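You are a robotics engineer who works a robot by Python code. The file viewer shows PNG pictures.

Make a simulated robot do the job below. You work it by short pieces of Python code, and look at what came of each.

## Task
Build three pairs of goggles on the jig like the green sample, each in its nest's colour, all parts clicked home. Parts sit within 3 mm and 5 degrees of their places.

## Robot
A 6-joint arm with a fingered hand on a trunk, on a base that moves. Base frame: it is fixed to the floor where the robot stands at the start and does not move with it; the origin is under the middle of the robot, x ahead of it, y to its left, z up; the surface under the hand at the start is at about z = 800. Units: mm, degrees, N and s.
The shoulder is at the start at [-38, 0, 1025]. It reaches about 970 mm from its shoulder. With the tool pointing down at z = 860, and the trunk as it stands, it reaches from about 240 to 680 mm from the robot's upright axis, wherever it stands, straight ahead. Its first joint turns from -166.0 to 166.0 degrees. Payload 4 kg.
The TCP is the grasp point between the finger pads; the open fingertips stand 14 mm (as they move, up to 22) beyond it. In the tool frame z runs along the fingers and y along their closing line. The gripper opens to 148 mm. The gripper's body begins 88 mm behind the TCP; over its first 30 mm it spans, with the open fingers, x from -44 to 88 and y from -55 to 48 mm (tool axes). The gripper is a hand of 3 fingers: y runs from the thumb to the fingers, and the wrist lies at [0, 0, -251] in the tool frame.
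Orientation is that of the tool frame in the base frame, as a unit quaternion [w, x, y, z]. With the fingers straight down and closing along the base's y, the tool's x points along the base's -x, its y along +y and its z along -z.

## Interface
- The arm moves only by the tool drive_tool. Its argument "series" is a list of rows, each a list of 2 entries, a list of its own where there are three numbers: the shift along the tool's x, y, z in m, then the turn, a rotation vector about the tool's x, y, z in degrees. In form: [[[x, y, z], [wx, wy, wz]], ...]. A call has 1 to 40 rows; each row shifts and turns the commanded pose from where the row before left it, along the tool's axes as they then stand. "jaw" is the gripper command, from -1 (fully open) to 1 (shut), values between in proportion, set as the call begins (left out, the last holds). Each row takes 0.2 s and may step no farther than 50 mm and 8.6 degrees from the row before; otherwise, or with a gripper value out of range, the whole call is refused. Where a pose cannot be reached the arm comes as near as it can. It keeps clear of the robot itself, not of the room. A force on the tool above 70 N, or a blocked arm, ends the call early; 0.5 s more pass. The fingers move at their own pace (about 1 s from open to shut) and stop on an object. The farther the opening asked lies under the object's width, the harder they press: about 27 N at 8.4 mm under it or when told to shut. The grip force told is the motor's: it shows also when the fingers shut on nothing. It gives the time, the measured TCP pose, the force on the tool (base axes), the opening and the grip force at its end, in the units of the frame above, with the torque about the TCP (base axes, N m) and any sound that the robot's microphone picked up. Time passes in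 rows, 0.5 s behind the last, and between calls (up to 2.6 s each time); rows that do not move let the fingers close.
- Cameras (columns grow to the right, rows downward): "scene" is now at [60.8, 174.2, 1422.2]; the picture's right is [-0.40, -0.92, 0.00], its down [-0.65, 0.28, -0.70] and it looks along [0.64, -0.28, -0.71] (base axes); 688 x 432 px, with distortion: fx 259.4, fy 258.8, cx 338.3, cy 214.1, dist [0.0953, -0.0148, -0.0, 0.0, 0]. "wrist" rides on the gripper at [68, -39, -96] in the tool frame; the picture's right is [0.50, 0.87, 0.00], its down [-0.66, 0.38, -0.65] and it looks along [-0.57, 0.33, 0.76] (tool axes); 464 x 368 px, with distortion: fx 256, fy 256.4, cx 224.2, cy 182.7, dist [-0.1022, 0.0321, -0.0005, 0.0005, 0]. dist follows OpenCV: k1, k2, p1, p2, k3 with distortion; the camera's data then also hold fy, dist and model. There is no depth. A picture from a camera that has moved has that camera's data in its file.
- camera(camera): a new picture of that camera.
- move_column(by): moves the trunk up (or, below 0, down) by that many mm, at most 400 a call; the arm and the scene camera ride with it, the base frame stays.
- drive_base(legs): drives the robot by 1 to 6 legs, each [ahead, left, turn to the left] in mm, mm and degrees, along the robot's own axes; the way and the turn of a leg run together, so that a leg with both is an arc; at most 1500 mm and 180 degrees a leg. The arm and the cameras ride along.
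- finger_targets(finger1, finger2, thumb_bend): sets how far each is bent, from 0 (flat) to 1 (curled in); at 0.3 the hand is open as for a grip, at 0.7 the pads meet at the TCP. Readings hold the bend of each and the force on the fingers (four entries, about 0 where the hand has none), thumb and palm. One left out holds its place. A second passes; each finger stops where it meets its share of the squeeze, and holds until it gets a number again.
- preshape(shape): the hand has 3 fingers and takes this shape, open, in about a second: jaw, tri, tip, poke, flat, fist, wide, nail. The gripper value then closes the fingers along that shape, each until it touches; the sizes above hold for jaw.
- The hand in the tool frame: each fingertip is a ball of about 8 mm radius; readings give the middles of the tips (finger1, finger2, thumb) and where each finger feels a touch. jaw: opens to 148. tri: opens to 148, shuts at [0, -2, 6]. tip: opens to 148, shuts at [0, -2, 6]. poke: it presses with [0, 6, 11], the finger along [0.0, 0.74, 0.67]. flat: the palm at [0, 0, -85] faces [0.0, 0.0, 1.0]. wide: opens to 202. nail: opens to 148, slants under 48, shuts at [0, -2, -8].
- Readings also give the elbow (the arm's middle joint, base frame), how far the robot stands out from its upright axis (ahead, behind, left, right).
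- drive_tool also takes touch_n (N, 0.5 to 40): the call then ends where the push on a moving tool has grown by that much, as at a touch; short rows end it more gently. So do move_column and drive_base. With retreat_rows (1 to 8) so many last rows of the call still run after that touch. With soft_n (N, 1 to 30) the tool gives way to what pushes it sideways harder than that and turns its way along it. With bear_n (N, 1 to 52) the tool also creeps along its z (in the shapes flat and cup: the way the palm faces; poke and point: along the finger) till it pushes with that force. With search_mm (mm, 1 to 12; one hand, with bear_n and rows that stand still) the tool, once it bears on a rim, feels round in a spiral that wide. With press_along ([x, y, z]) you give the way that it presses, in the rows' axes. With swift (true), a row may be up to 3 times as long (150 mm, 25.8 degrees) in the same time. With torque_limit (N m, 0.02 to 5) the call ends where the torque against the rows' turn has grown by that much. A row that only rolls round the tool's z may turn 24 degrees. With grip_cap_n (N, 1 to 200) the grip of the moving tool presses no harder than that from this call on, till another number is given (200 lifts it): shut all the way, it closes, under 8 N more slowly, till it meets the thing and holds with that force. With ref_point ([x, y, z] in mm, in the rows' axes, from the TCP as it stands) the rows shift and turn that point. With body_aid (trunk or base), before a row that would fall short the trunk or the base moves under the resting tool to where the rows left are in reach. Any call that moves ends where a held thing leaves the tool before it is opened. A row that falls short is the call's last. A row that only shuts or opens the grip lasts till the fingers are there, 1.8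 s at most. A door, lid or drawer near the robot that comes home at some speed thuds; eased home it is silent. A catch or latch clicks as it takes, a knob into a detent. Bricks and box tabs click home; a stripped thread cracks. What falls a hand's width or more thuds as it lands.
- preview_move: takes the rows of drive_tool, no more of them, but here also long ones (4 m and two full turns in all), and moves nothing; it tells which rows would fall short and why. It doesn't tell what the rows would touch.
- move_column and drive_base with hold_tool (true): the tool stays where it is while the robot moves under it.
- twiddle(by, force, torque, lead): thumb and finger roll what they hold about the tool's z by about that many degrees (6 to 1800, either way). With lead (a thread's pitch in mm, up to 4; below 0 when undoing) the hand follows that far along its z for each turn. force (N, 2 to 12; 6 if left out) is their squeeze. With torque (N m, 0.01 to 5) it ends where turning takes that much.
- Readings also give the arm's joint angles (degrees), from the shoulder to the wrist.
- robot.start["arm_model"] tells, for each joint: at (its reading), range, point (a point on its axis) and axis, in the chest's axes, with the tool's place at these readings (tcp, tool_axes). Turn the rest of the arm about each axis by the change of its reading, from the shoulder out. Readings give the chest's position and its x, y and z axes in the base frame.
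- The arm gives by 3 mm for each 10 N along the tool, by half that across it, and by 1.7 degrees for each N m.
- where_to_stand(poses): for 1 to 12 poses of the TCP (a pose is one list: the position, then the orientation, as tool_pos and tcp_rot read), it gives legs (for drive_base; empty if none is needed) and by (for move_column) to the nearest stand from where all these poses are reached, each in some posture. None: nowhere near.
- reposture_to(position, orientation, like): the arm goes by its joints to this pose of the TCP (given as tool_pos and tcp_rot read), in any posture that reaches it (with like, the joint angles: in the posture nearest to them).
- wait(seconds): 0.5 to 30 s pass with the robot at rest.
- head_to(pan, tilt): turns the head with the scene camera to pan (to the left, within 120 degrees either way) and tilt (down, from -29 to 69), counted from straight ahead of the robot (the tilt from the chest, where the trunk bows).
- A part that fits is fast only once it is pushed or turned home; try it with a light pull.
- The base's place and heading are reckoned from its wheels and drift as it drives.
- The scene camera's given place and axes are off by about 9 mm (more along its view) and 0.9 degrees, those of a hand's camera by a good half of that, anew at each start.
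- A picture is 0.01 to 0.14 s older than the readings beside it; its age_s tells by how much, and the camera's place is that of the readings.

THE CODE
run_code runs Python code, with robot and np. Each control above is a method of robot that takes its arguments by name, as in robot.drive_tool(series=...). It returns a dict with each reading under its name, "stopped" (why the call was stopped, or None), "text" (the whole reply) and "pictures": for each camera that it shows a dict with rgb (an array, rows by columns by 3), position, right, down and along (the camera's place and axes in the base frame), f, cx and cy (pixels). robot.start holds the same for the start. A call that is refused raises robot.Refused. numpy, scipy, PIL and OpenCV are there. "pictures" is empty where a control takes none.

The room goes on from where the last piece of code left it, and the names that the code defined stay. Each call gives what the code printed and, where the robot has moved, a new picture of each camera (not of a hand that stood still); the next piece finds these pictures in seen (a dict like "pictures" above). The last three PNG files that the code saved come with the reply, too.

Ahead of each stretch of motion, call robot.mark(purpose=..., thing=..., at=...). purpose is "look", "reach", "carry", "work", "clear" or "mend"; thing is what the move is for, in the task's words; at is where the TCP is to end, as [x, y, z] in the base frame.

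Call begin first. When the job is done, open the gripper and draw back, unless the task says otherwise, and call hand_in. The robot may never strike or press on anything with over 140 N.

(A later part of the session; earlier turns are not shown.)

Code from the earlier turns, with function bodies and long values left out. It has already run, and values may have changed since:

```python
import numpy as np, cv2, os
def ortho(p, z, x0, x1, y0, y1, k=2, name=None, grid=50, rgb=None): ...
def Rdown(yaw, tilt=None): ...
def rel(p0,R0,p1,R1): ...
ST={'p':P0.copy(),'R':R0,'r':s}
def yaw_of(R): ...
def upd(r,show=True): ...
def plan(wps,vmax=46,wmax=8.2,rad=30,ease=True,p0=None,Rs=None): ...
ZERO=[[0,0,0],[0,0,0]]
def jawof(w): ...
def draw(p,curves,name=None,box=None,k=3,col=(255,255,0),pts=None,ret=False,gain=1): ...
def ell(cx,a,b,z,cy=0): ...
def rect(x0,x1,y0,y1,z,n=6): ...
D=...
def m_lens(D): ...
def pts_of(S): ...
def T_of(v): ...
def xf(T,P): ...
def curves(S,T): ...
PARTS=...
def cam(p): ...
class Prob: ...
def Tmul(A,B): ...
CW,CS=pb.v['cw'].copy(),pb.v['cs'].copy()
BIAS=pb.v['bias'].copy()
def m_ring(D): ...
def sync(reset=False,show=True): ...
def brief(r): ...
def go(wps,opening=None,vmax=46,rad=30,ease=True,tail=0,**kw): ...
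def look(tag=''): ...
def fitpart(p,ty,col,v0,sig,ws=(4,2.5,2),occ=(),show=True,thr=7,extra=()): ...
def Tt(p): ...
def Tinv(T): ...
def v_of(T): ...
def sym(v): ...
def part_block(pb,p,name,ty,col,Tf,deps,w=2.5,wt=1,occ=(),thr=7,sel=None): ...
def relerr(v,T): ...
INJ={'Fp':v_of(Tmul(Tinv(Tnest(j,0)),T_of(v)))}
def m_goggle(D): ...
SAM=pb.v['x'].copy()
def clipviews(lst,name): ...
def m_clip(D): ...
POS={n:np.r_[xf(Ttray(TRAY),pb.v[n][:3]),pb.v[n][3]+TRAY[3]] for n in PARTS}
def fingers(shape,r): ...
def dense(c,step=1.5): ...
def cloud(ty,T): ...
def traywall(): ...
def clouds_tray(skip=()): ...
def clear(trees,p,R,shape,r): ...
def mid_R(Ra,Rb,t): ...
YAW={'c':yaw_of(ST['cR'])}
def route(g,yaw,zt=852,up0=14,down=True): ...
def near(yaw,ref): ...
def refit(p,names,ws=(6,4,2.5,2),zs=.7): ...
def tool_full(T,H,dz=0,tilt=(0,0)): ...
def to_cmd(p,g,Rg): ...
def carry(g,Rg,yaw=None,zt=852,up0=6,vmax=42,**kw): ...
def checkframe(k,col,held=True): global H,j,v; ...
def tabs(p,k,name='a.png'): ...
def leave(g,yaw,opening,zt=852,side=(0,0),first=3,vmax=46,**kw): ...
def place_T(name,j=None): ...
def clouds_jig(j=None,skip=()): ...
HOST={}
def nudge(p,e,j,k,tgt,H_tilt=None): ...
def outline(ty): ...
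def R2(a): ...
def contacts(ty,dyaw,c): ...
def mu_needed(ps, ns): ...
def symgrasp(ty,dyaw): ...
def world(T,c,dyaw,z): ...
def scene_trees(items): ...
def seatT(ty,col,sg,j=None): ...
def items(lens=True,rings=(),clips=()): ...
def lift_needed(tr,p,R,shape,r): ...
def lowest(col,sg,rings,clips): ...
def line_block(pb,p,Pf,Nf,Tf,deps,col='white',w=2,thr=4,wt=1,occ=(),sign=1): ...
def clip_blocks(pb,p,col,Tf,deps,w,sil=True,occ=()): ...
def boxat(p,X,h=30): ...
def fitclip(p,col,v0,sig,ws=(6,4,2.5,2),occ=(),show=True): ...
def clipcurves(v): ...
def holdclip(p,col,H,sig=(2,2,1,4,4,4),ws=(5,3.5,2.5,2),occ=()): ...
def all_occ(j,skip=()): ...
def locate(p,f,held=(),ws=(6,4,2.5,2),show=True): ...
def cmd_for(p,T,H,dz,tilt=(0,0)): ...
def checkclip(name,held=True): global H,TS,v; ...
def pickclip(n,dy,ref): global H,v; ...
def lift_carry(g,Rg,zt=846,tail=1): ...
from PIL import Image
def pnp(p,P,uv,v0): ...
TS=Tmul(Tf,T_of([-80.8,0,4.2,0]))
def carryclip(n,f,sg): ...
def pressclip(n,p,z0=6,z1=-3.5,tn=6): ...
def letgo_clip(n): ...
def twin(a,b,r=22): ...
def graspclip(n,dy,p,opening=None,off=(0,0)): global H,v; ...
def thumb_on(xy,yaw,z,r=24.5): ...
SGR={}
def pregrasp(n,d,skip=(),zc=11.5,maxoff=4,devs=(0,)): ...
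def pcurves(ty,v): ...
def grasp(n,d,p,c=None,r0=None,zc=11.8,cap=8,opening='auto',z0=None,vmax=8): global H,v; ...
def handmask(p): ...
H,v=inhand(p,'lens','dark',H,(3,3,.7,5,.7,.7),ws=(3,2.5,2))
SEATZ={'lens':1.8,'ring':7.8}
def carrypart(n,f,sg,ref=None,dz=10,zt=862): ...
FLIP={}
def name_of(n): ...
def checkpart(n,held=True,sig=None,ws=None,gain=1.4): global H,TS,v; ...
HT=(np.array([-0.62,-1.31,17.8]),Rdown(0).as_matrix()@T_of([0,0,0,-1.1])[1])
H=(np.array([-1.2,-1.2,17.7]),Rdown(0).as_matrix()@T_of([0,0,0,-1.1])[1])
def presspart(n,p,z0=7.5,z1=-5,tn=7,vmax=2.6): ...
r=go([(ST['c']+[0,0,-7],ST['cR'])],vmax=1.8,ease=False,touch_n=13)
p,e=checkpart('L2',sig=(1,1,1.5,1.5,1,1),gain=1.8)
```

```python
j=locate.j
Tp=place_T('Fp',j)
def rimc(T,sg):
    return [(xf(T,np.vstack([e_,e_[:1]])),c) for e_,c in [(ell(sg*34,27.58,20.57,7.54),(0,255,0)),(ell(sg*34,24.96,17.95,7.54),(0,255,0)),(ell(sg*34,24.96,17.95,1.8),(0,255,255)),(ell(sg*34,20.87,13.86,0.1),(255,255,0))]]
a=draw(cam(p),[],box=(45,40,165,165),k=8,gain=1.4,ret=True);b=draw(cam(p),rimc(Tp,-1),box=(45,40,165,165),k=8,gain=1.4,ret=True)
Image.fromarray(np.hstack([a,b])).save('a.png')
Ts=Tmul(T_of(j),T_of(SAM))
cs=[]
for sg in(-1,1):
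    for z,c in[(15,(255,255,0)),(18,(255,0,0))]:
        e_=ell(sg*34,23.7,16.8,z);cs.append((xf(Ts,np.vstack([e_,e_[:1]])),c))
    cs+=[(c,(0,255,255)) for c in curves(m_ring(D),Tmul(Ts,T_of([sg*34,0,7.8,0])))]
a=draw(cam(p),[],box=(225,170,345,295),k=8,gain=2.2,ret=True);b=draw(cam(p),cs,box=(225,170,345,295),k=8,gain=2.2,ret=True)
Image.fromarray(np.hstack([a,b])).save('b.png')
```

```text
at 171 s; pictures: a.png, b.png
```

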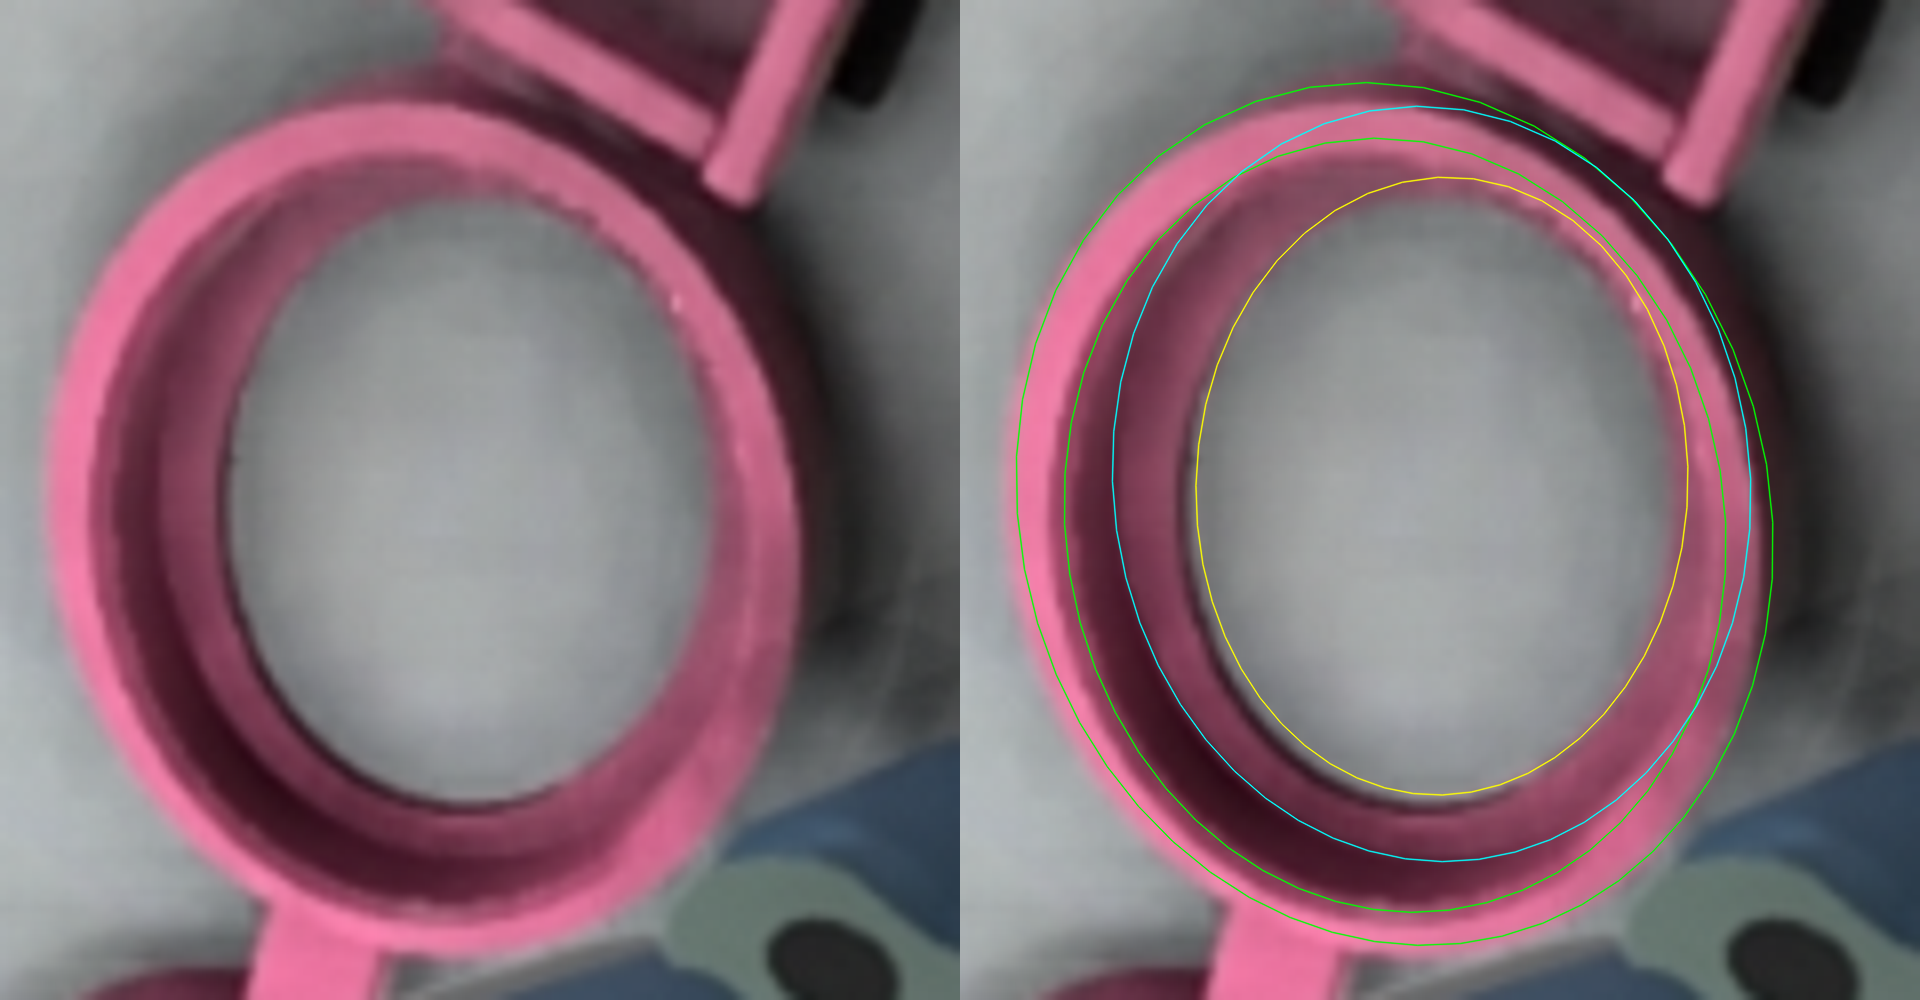

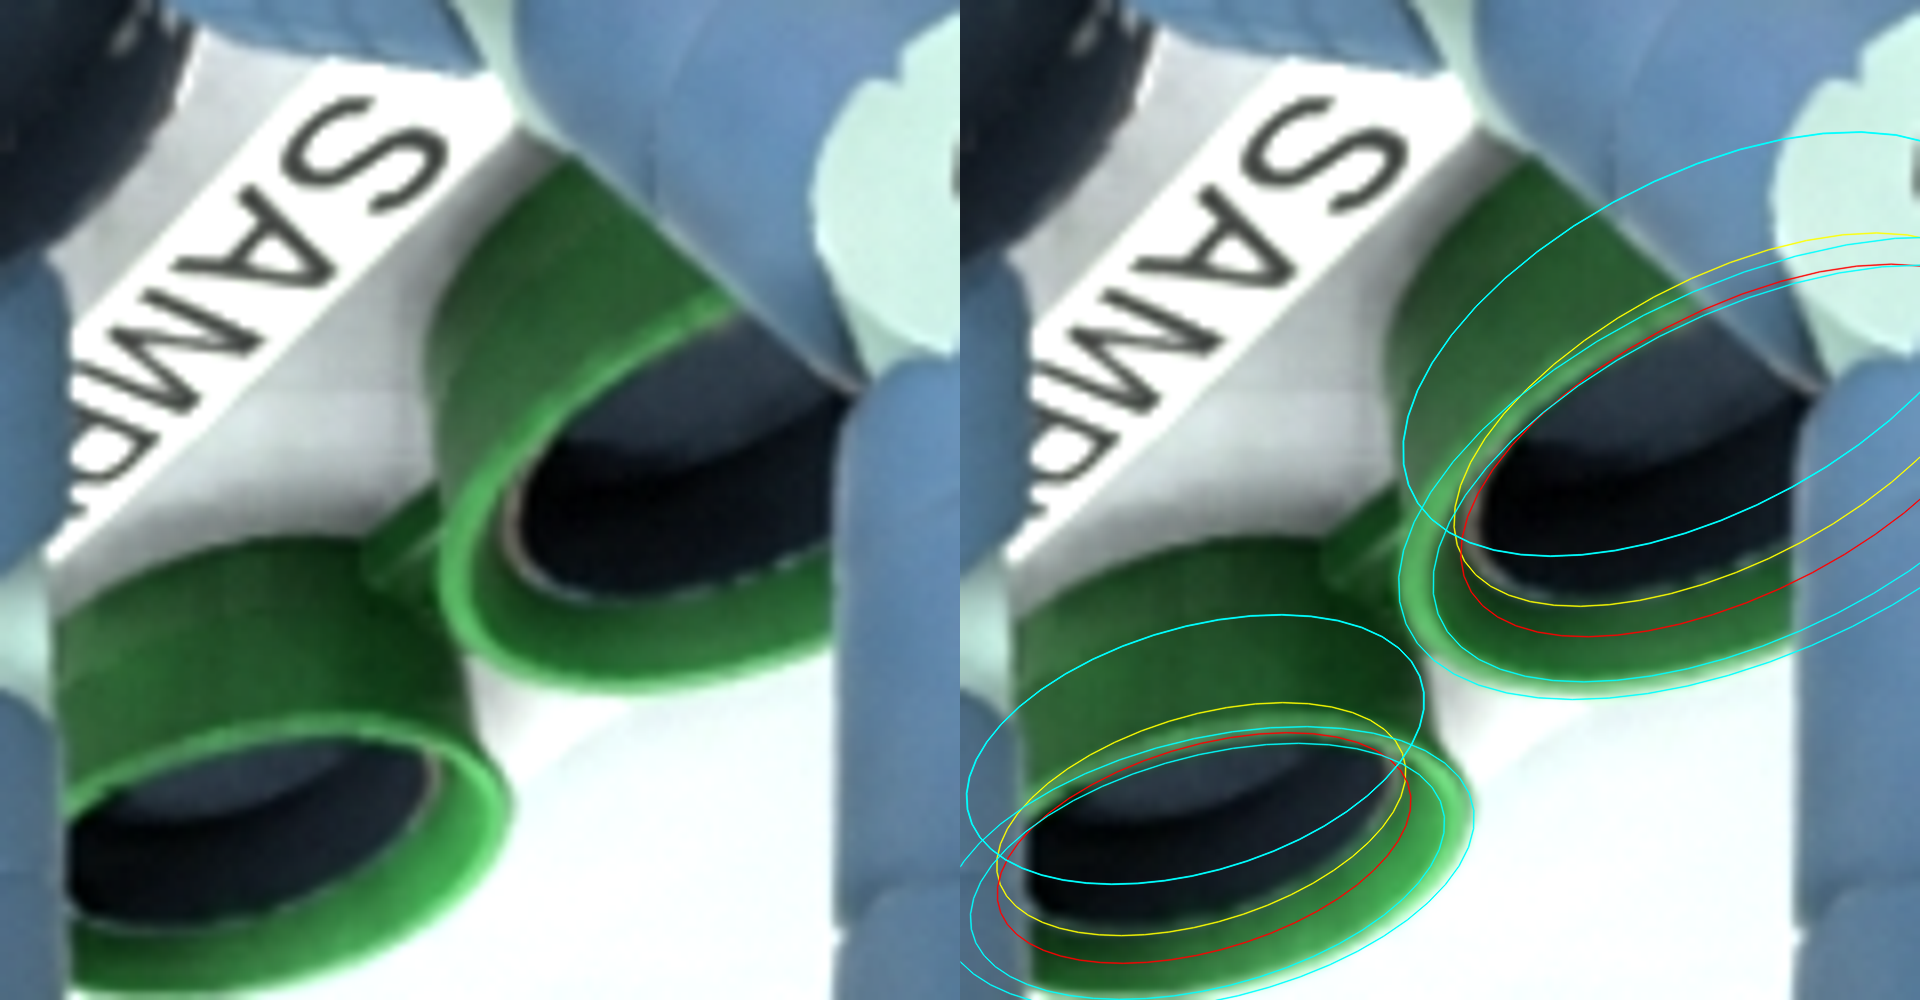

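```python
robot.mark(purpose='work',thing='lens',at=[508,311,841])
Hp=(np.array([0,-1.3,0.]),H[1])
g,Rg=cmd_for(p,Tmul(TS,T_of([0,0,3.2,0])),(np.array([0,-1.3,13.2+14.5+1.5]),Rdown(0).as_matrix()),0)
g=g-[0.3,1.2,3.6]*np.array([0,0,-1.])  # the arm springs back as the load goes
print(g-ST['c'])
c0=ST['c'].copy()
r=go([(c0+[0,0,4],ST['cR']),(np.r_[c0[:2],g[2]-2],ST['cR']),(g,Rg)],opening=43,grip_cap_n=200,vmax=6,rad=2)
p,e=checkpart('L2',held=False,sig=(1,1,3,2,3,3),gain=1.8)
```

```text
[-0.9627913  -0.85079496 16.79957828]
t 172.9 F [0.1, -0.1, -0.1] T [-0.04, 0.01, 0.0] open 43.0 grip 0.0 ff [0.1, 0.0, 0.0] stop None 
   at [505.5 309.4 843.6] [-89.14  -0.23   0.13] off cmd [-1.7 -0.6 -1.6] [-0.32  0.05  0.13]
   jig [446.84 274.48 811.36 -88.91   0.01   0.11] Fy in nest [-0.15 -0.32  0.01] rms 0.19 n 436
   fit lens [505.93 309.66 813.7  -87.71   0.76  -1.12] sd [0.55 0.84 1.05 1.79 2.84 2.77] rms 0.32 n 12
   part in its place: along 0.09 across 0.30 up 0.46 yaw 1.19 tilt 0.8 -1.2
at 173 s; pictures: scene, wrist, a.png
```

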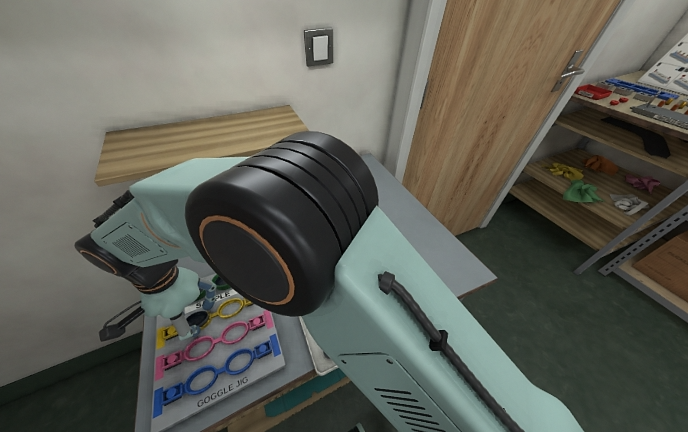

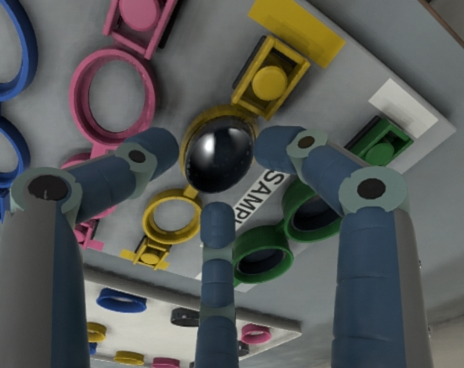

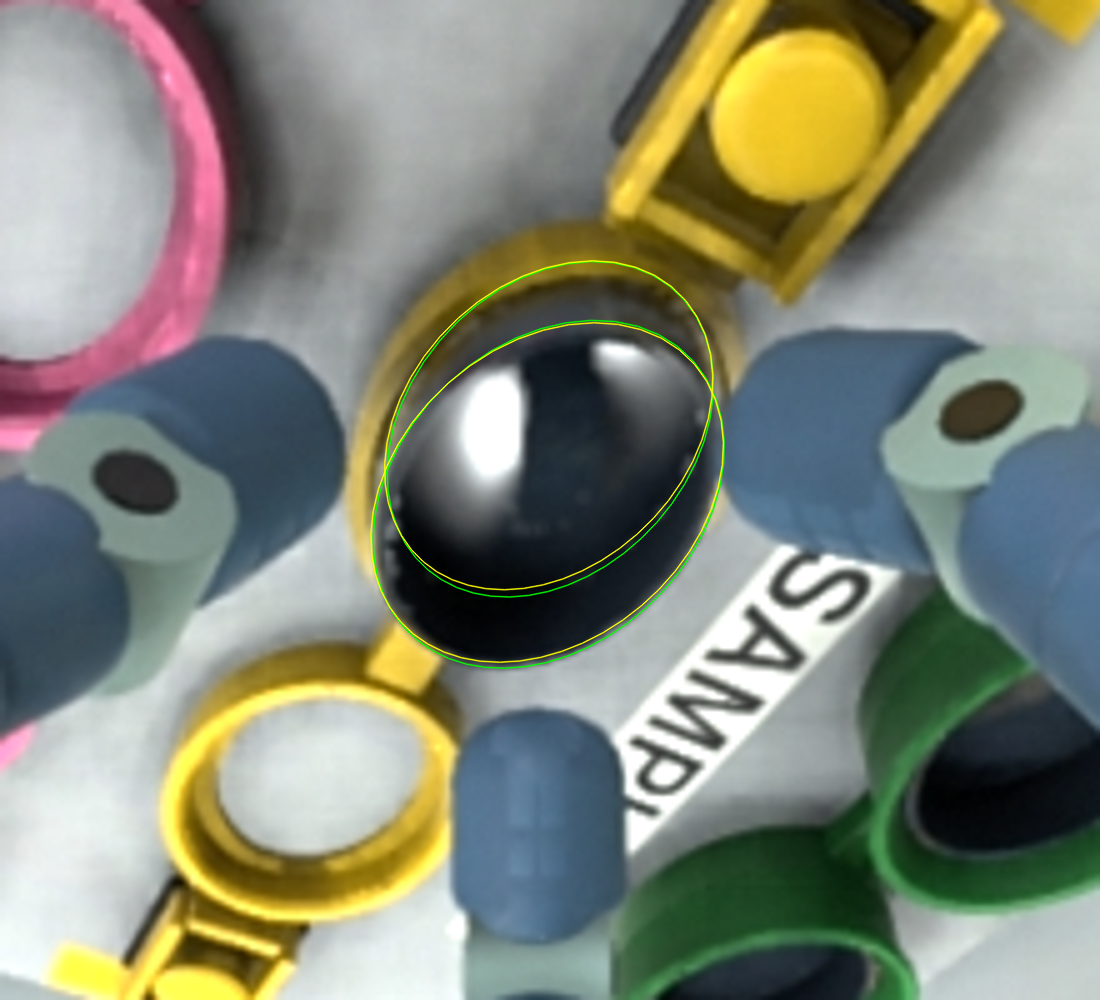

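```python
g,Rg=cmd_for(p,TS,(np.array([0,-1.3,13.2+14.5]),Rdown(0).as_matrix()),0);print(g-ST['c'])
c0=ST['c'].copy()
r=go([(np.r_[g[:2],c0[2]],Rg)],opening=23,vmax=3,ease=False)
r=go([(g+[0,0,-10],Rg)],vmax=2.5,ease=False,touch_n=12);print('HEARD',r.get('heard'),r['fingertips'])
p,e=checkpart('L2',held=False,sig=(1,1,3,2,3,3),gain=1.8)
```

```text
[ 1.39321811  0.30599518 -2.65044426]
t 173.5 F [-0.8, 0.9, 0.2] T [0.01, 0.0, 0.02] open 27.2 grip 8.6 ff [0.0, 0.0, 0.0] stop None 
   at [507.1 310.5 844.3] [-88.65  -0.22   0.05] off cmd [-1.5  0.2 -0.9] [-0.07 -0.17  0.07]
t 175.2 F [-4.7, -1.0, 6.6] T [-0.03, -0.02, 0.0] open 22.0 grip 0.0 ff [3.7, 4.2, 0.0] stop stopped in row 6: the force on the tool changed by as much as was asked; the commanded pose now lies on the row's line, as far along as the tool got {'touch': [[12.1, 13.2, 13.9], [-13.3, 13.4, 14.1], None], 'heard': 'snap'}
   at [506.7 310.2 840.4] [-88.76  -0.21  -0.01] off cmd [0. 0. 0.] [0. 0. 0.]
HEARD snap [[14.4, 9.1, 4.8], [-16.0, 8.7, 5.0], [1.2, -20.7, 7.5]]
   jig [447.29 274.53 811.37 -88.92   0.04  -0.05] Fy in nest [0.09 0.53 0.03] rms 0.23 n 415
   fit lens [506.93 309.57 813.18 -88.89   0.04  -0.05] sd [1. 1. 3. 2. 3. 3.] rms 0.00 n 1
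   part in its place: along 0.00 across 0.00 up 0.00 yaw -0.00 tilt -0.0 -0.0
at 175 s; pictures: scene, wrist, a.png
```

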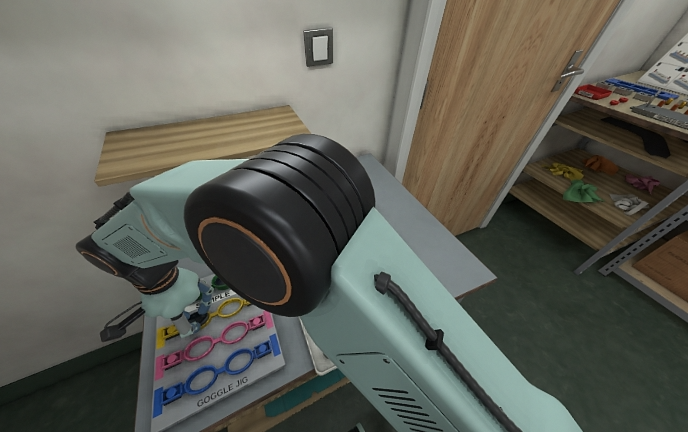

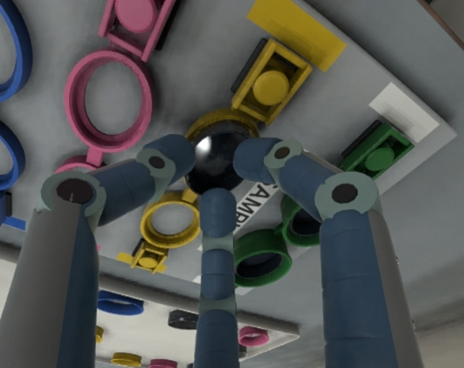

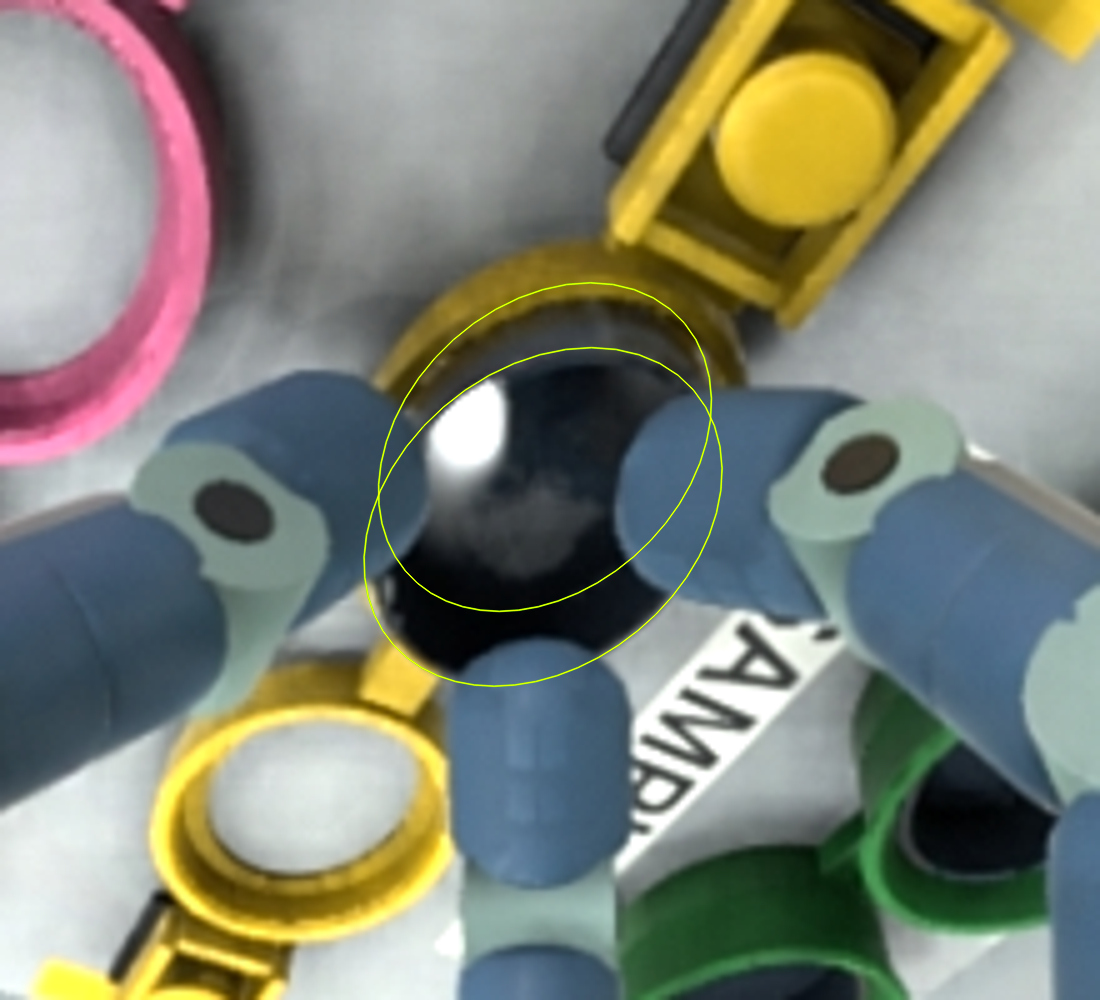

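```python
def done(n):
    ty=PARTS[n][0];INJ[n]=np.array([HOST[n][1]*34,0,SEATZ[ty],0.])
done('L2')
def azyaw(g,yaw):
    az=np.degrees(np.arctan2(g[1]+49,g[0]-90));y=near(yaw,az-90);assert abs(y-az+90)<169,(y,az);return y
def hover(n,d,r0,c=None,z=841,zt=858,others=()):
    global v
    ty,col=PARTS[n][:2];c=SGR[ty,d][0] if c is None else np.array(c,float)
    g,Rg=world(T_of(POS[n]),c,d,z);y=azyaw(g,yaw_of(Rg));print('   yaw',round(YAW['c']),'->',round(y))
    robot.mark(purpose='reach',thing=name_of(n),at=[g[0],g[1],821])
    r=leave(g,y,2*(r0-8),zt=zt,first=4)
    p=look();v=fitpart(p,ty,col,POS[n],[4,4,.7,4],ws=(8,5,3,2));dv=v-POS[n];POS[n]=v
    cs=pcurves(ty,v)+[(dense(rect(300,763,-220.5,102,813.5))+np.r_[dv[:2],0],(255,255,0))]
    draw(cam(p),cs,'b.png',box=(90,40,350,270),k=4,col=(0,255,0),gain=1.2);print('   tips',r['fingertips'])
    return p
p=hover('L1',-120,30)
def wallpts(p):
    return None
```

```text
yaw -88 -> -166
t 178.5 F [0.6, 0.0, -0.6] T [0.01, -0.01, 0.03] open 43.1 grip 0.2 ff [0.0, 0.1, 0.0] stop None 
   at [340.7  60.3 838.1] [-165.8     0.07    0.47] off cmd [ 0.3 -1.2 -2.9] [-0.07  0.07  0.47]
   fit lens [337.74  59.21 804.04 -45.75] sd [0.16 0.14 0.25 0.71] rms 0.09 n 35
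   tips [[26.2, 15.3, 6.4], [-26.3, 15.0, 6.5], [-0.1, -29.1, 5.5]]
at 178 s; pictures: scene, wrist, b.png
```

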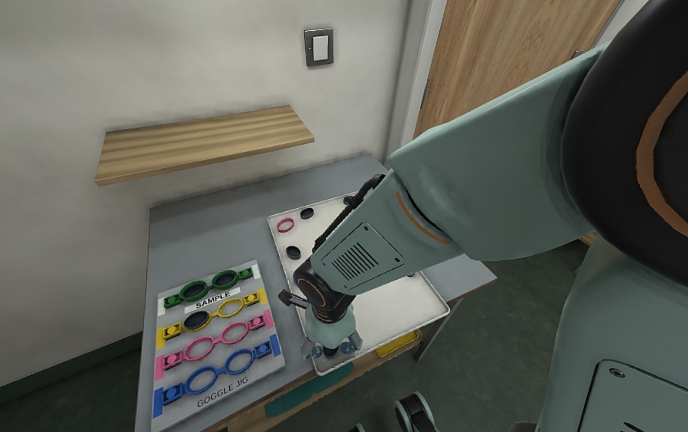

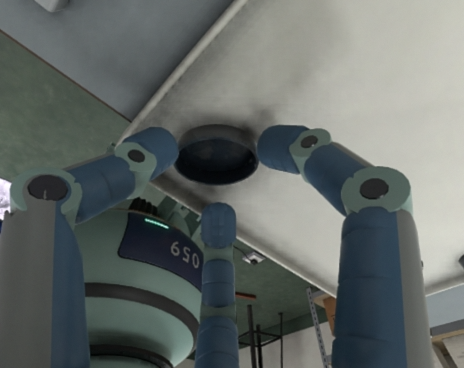

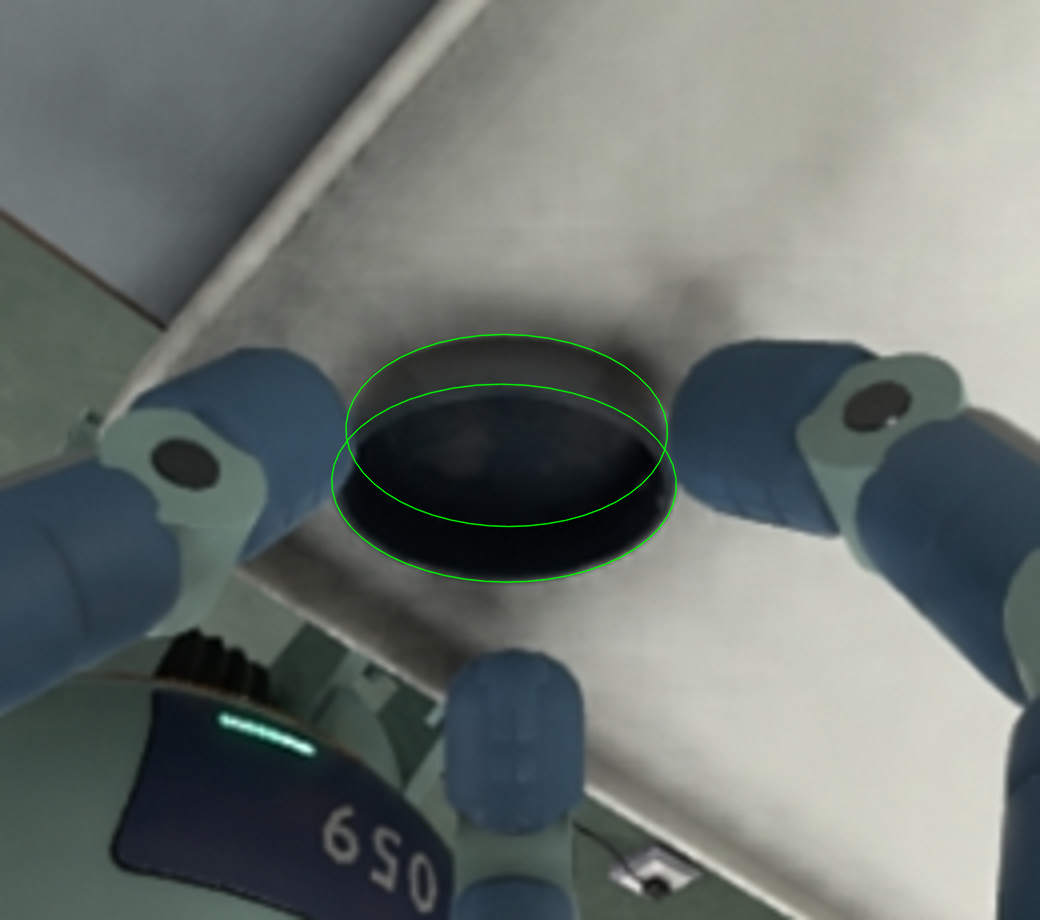

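```python
def wallsegs(xy,L=70):
    P=traywall();P=P[np.abs(P[:,2]-813.5)<.1];P=P[np.hypot(*(P[:,:2]-xy).T)<L];return P[::6]
def plan_view(p,n,d,r0,c=None,z=815):
    ty=PARTS[n][0];c=SGR[ty,d][0] if c is None else np.array(c,float);g,R=world(T_of(v),c,d,821)
    k=6;x0,x1,y0,y1=v[0]-70,v[0]+70,v[1]-70,v[1]+70;im=ortho(cam(p),z+v[2]-804,x0,x1,y0,y1,k=k,grid=0,rgb=np.clip(p['rgb']*1.2,0,255))
    px=lambda q:(int((y1-q[1])*k),int((x1-q[0])*k))
    for q in wallsegs(v[:2]): cv2.circle(im,px(q),1,(255,255,0),-1)
    for u in([.866,.5],[-.866,.5],[0,-1]): cv2.circle(im,px(g+R.apply([u[0]*r0,u[1]*r0,0])),int(8.5*k),(255,0,0),1)
    for cc in pcurves(ty,v): cv2.polylines(im,[np.array([px(q) for q in cc])],False,(0,255,0),1)
    Image.fromarray(im).save('b.png');print('   clearance',clear(clouds_tray([n]),g+[0,0,.8],R,'jaw',r0))
plan_view(p,'L1',-120,30)
```

```text
clearance [(2.0, 'wall', 2), (92.3, 'B1', 0), (137.4, 'Y1', 0)]
at 178 s; pictures: b.png
```

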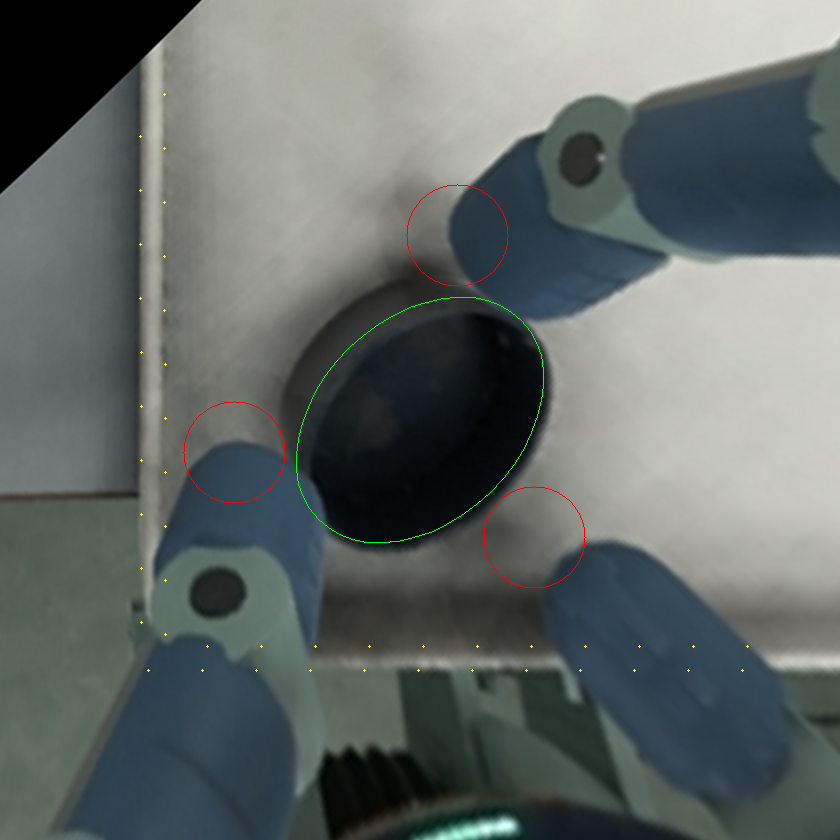

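```python
ok=grasp('L1',-120,p,opening=None,z0=12,vmax=8,cap=6);print(ok)
HT=H
if ok: p,e=carrypart('L1','Fy',1)
```

```text
t 179.7 F [-0.5, 0.1, 0.5] T [0.01, -0.01, 0.05] open 43.1 grip 0.0 ff [0.1, 0.0, 0.0] stop None 
   at [340.7  63.  820.7] [-165.74   -0.01    0.29] off cmd [ 1.3  0.6 -4. ] [-0.06 -0.01  0.29]
   fit lens [338.31  60.66 802.67 -46.07] sd [0.14 0.12 0.2  0.59] rms 0.18 n 35
   before [-2.9  1.7 18.1]
t 180.6 F [0.1, -0.9, 0.0] T [-0.03, -0.01, 0.0] open 33.3 grip 5.2 ff [3.9, 4.9, 4.2] stop None {'mean force': [-0.07, 0.21, 0.46], 'touch': [[16.7, 11.6, 5.8], [-16.2, 11.5, 6.2], [-2.6, -18.1, 6.1]]}
   at [340.6  63.  821. ] [-165.75   -0.01    0.3 ] off cmd [ 1.2  0.6 -3.7] [-0.07 -0.01  0.3 ]
   fit lens [339.19  59.62 803.15 -43.5    0.13   0.13] sd [0.2  0.17 0.25 1.1  0.6  0.64] rms 0.16 n 30
   in hand [-2.23  3.01 17.86] angles [122.25  -0.08  -0.08]
   tips [[23.5, 12.7, 6.2], [-21.7, 12.6, 6.3], [-0.3, -24.1, 6.0]]
True
   yaw -166 -> -211
t 183.3 F [-0.2, 1.0, -0.6] T [-0.05, 0.01, 0.0] open 34.2 grip 5.7 ff [4.6, 6.1, 4.4] stop None {'touch': [[15.6, 12.8, 5.8], [-17.4, 11.1, 5.2], [-1.5, -17.9, 5.5]]}
   at [512.4 242.7 838.7] [148.86   0.05   0.06] off cmd [ 1.9 -0.5 -3.1] [-0.04 -0.02 -0.02]
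   jig [446.61 273.38 811.14 -88.74  -0.08   0.06] Fy in nest [-0.05  0.27  0.1 ] rms 0.19 n 420
   fit lens [510.21 241.03 821.95 -88.94  -2.93   0.36] sd [0.27 0.13 0.26 1.18 0.98 1.02] rms 0.61 n 29
   in hand [-1.03  2.55 16.78] angles [122.19  -2.99   0.3 ]
   part in its place: along -0.21 across 2.76 up 9.14 yaw -0.31 tilt -2.8 0.3
at 183 s; pictures: scene, wrist, c.png, a.png
```

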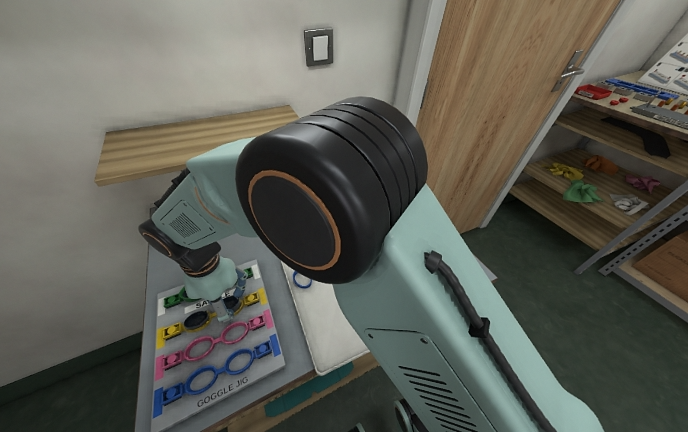

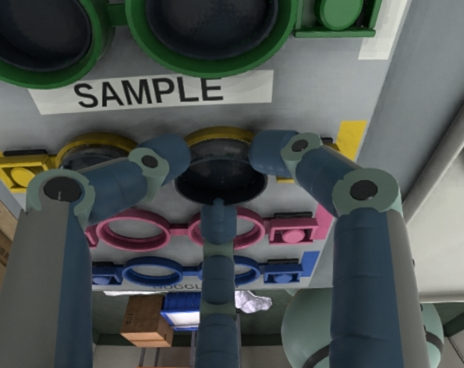

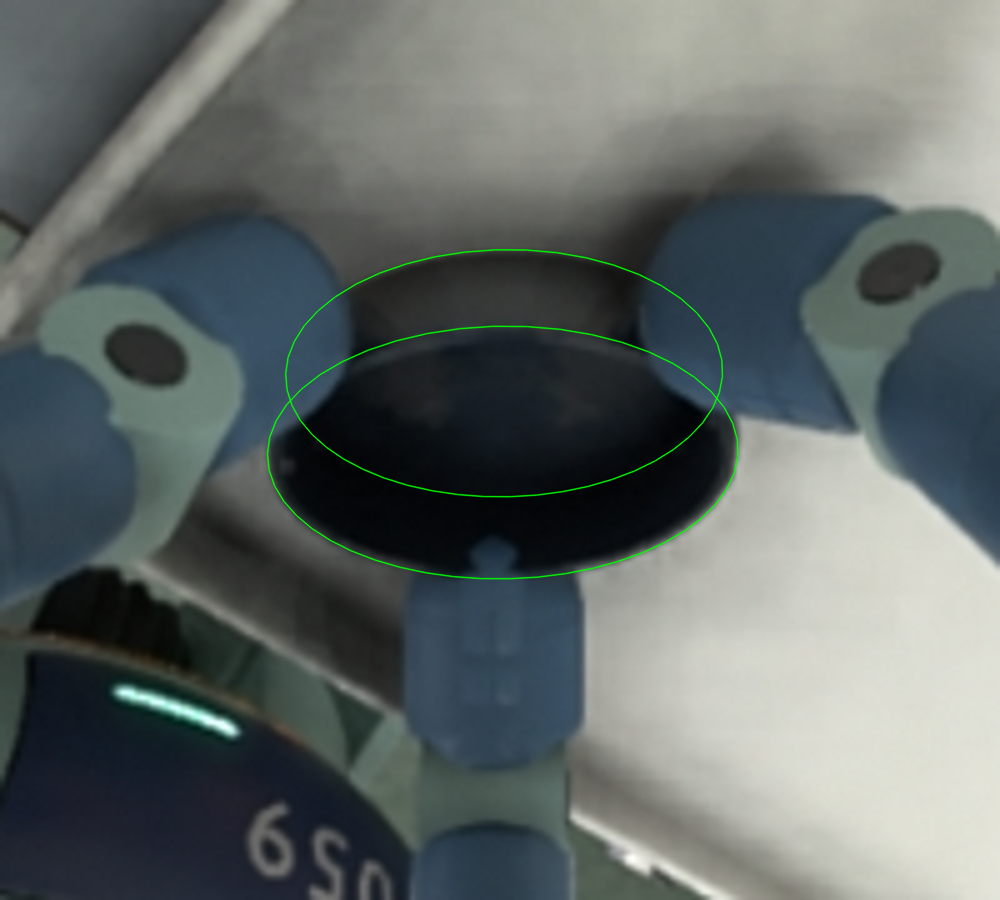

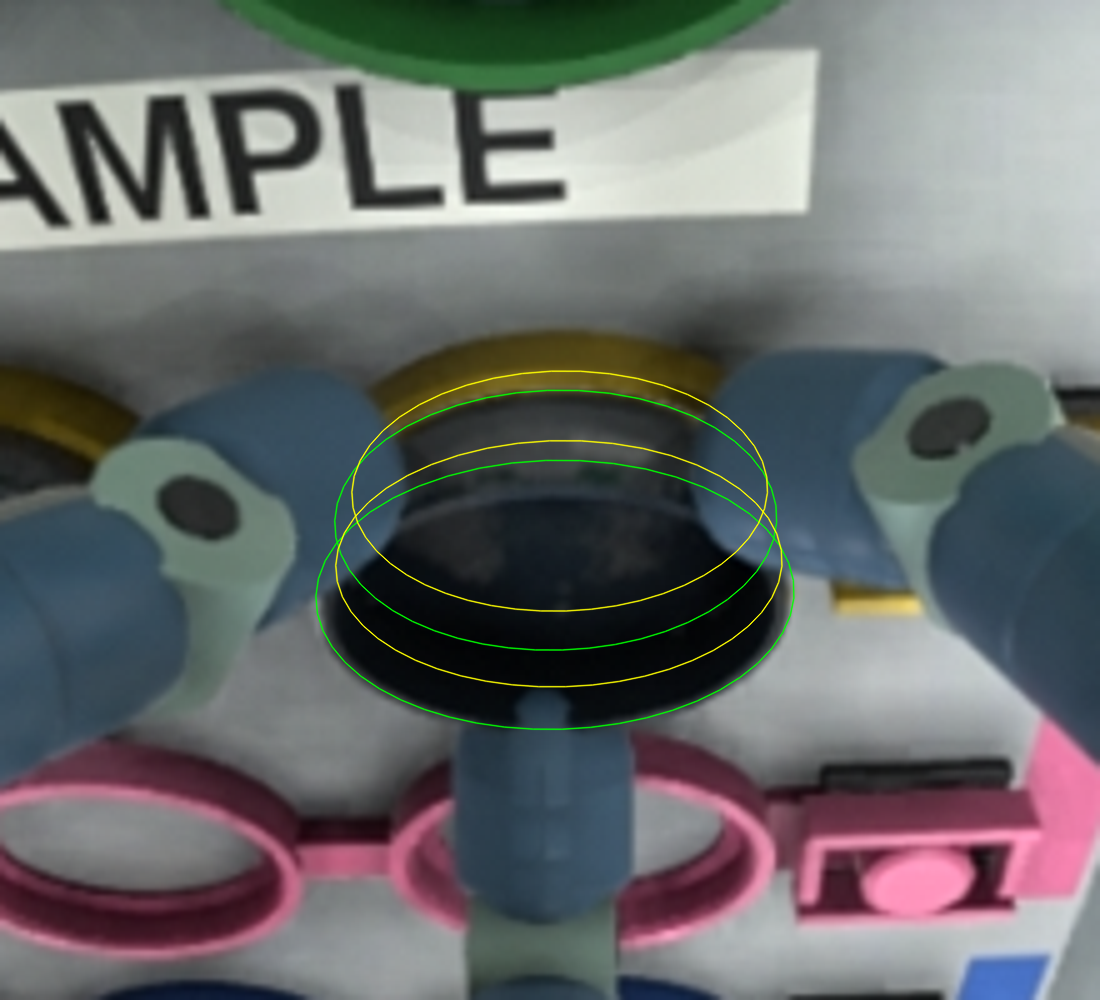

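```python
def fittop(p,T,sig):
    pb=Prob();pb.add('cw',CW,1e-6);pb.add('bias',BIAS,1e-6);pb.add('x',v_of(T),sig);sel=pts_of(m_lens(D))[:,2]>5
    for w in(3,2,1.5):
        pb.bl=[];part_block(pb,p,'x','lens','dark',lambda v:T_of(v['x']),['x'],w=w,sel=sel);pb.solve(2,c=.5)
    return pb.v['x'].copy(),pb.n
def lensH(p,HT):
    global H,v
    v,n=fittop(p,Tmul(Tt(p),HT),(.4,.4,.1,1,.1,.1));H=Tmul(Tinv(Tt(p)),T_of(v));print('   shift in hand',(H[0]-HT[0]).round(2),'n',n);return relerr(v,TS)
def seatlens(n,p):
    global v
    g,Rg=cmd_for(p,TS,H,0);robot.mark(purpose='carry',thing='lens',at=list(g+[0,0,3.5]))
    r=go([(g+[0,0,7.3],Rg),(g+[0,0,3.0],Rg)],vmax=2.6,ease=False,rad=1)
    if r['stopped'] or r['wrist_force'][2]>5: print('early contact');return checkpart(n,sig=(1,1,.5,1.5,.5,.5))
    robot.mark(purpose='work',thing='lens',at=list(g+[0,0,9]))
    d=Rdown(0).as_matrix().T@H[1];yo=np.round(v_of((H[0],d))[3]/60)*60
    HP=(T_of([0,0,0,0])[0],Rdown(0).as_matrix()@T_of([0,0,0,yo])[1]);c=SGR['lens',{0:0,60:60,120:120,180:180,-180:180,-60:-60,-120:-120}[int(-yo)]][0]*.65
    HP=(-HP[1]@np.r_[c,0]+[0,0,13.2+15.3],HP[1]);seatlens.HP=HP
    g2,R2=cmd_for(p,TS,HP,3.5)
    r=go([(np.r_[g[:2],g2[2]-3],Rg),(g2,R2)],opening=42,grip_cap_n=200,vmax=6,rad=2)
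    q=look();Tf=locate(q,HOST[n][0],[(m_lens(D),TS)]);T=Tmul(Tf,T_of([HOST[n][1]*34,0,1.6,FLIP[n]]))
    v,k=fittop(q,T,(.5,.5,3,1.5,1.5,1.5));e=relerr(v,T);seatlens.T=T
    draw(cam(q),pcurves('lens',v)+[(c,(255,255,0)) for c in curves(m_lens(D),T)],'a.png',box=(110,60,330,260),k=5,col=(0,255,0),gain=1.6)
    return q,e
def presslens(n,q):
    g,Rg=cmd_for(q,seatlens.T,seatlens.HP,0);c0=ST['c'].copy();a=np.r_[g[:2],c0[2]]
    rows=[rel(c0,ST['cR'],a,Rg),ZERO]+plan([(g+[0,0,-7],Rg)],vmax=2.5,ease=False,p0=a,Rs=Rg)
    r=robot.drive_tool(series=rows,jaw=jawof(22),touch_n=10);upd(r,False);brief(r);ST['c'],ST['cR']=g+[0,0,-7],Rg;sync(bool(r['stopped']))
    print('HEARD',r.get('heard'))
    if r.get('heard')=='snap': done(n)
    return r.get('heard')=='snap'
e=lensH(p,HT)
q,e=seatlens('L1',p)
if e[2]<2.5: snapped=presslens('L1',q)
```

```text
shift in hand [-0.21  0.4  -0.05] n 21
   part in its place: along -0.25 across 1.11 up 8.10 yaw -0.07 tilt 0.1 -0.1
t 184.2 F [-0.6, -0.6, -0.2] T [0.04, 0.01, 0.01] open 34.2 grip 6.1 ff [4.6, 6.0, 4.5] stop None {'touch': [[16.0, 12.6, 4.5], [-17.2, 11.1, 5.2], [-1.7, -17.7, 6.1]]}
   at [510.9 243.  834.9] [148.89   0.01   0.13] off cmd [ 1.5  0.2 -1.8] [-0.08  0.01 -0.03]
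t 185.3 F [-0.3, -0.3, 0.8] T [0.01, -0.02, 0.0] open 41.8 grip 0.0 ff [0.0, 0.0, 0.0] stop None 
   at [506.2 242.4 841.2] [151.43   0.11   0.13] off cmd [-0.   1.4 -1.6] [-0.04  0.25 -0.03]
   jig [446.   275.53 812.25 -88.69  -0.1    0.08] Fy in nest [0.14 0.11 0.12] rms 0.18 n 412
   part in its place: along 1.37 across -0.31 up 2.31 yaw -0.95 tilt -0.8 0.2
t 187.0 F [-0.7, -0.2, 3.2] T [0.03, 0.01, 0.0] open 26.6 grip 6.9 ff [5.4, 4.9, 3.5] stop stopped in row 5: the force on the tool changed by as much as was asked; the commanded pose now lies on the row's line, as far along as the tool got {'touch': [[14.6, 10.5, 13.1], [-15.2, 8.2, 9.4], [-3.8, -21.6, 13.6]]}
   at [508.1 241.8 839.8] [151.41  -0.32   0.26] off cmd [0. 0. 0.] [0. 0. 0.]
HEARD None
at 187 s; pictures: scene, wrist, a.png
```

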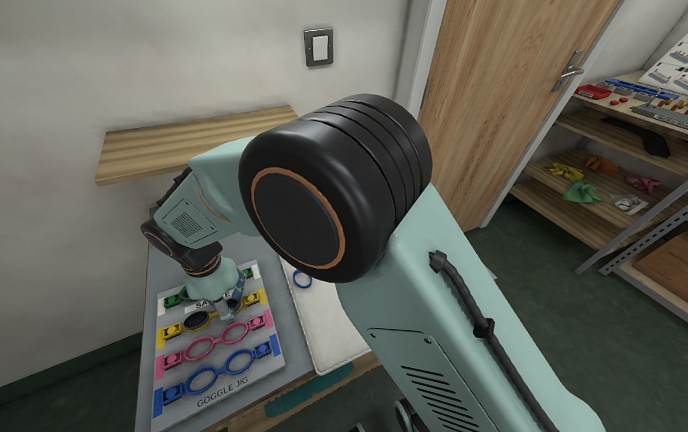

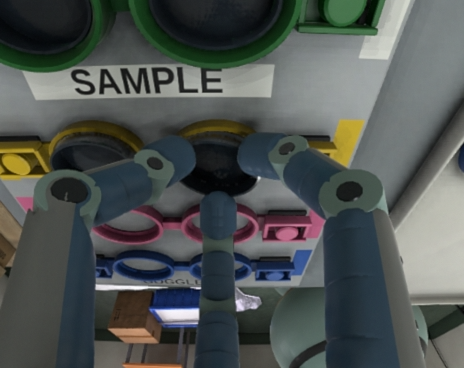

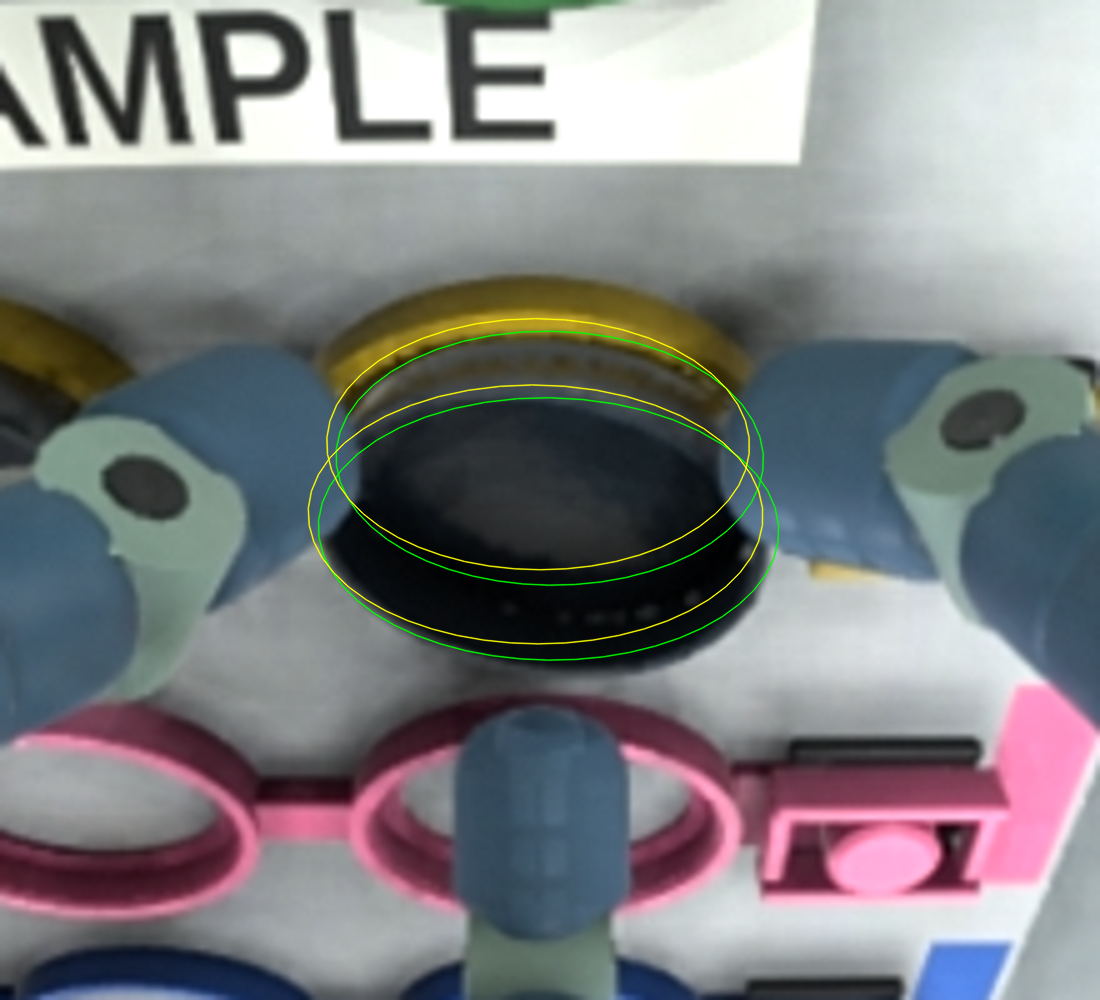

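```python
T=seatlens.T
v1,k=fittop(q,T_of(v),(1.5,1.5,3,4,8,8));relerr(v1,T)
a=draw(cam(q),pcurves('lens',v1),box=(160,100,280,220),k=8,col=(0,255,0),gain=2,ret=True)
p=look();Tf=locate(p,'Fy',[(m_lens(D),T)]);T2=Tmul(Tf,T_of([34,0,1.6,FLIP['L1']]))
v2,k=fittop(p,Tmul(T2,Tmul(Tinv(T),T_of(v1))),(1.5,1.5,3,4,8,8));relerr(v2,T2);print(k,FLIP,ST['r']['fingertips'])
b=draw(cam(p),pcurves('lens',v2)+[(c,(255,255,0)) for c in curves(m_lens(D),T2)],box=(160,100,280,220),k=8,col=(0,255,0),gain=2,ret=True)
Image.fromarray(np.hstack([a,b])).save('a.png')
draw(cam(p),[],'b.png',box=(160,100,280,220),k=8,gain=2.5)
```

```text
part in its place: along 1.92 across -0.60 up 3.64 yaw -2.86 tilt 0.2 -9.4
   jig [445.55 274.42 810.97 -88.78  -0.1    0.01] Fy in nest [-0.11  0.33  0.09] rms 0.21 n 388
   part in its place: along 0.66 across -0.83 up 3.61 yaw -0.91 tilt -6.5 -9.4
11 {'L2': 0, 'L1': 0} [[18.7, 10.4, 6.2], [-18.6, 10.5, 6.0], [1.0, -20.6, 6.5]]
at 187 s; pictures: a.png, b.png
```

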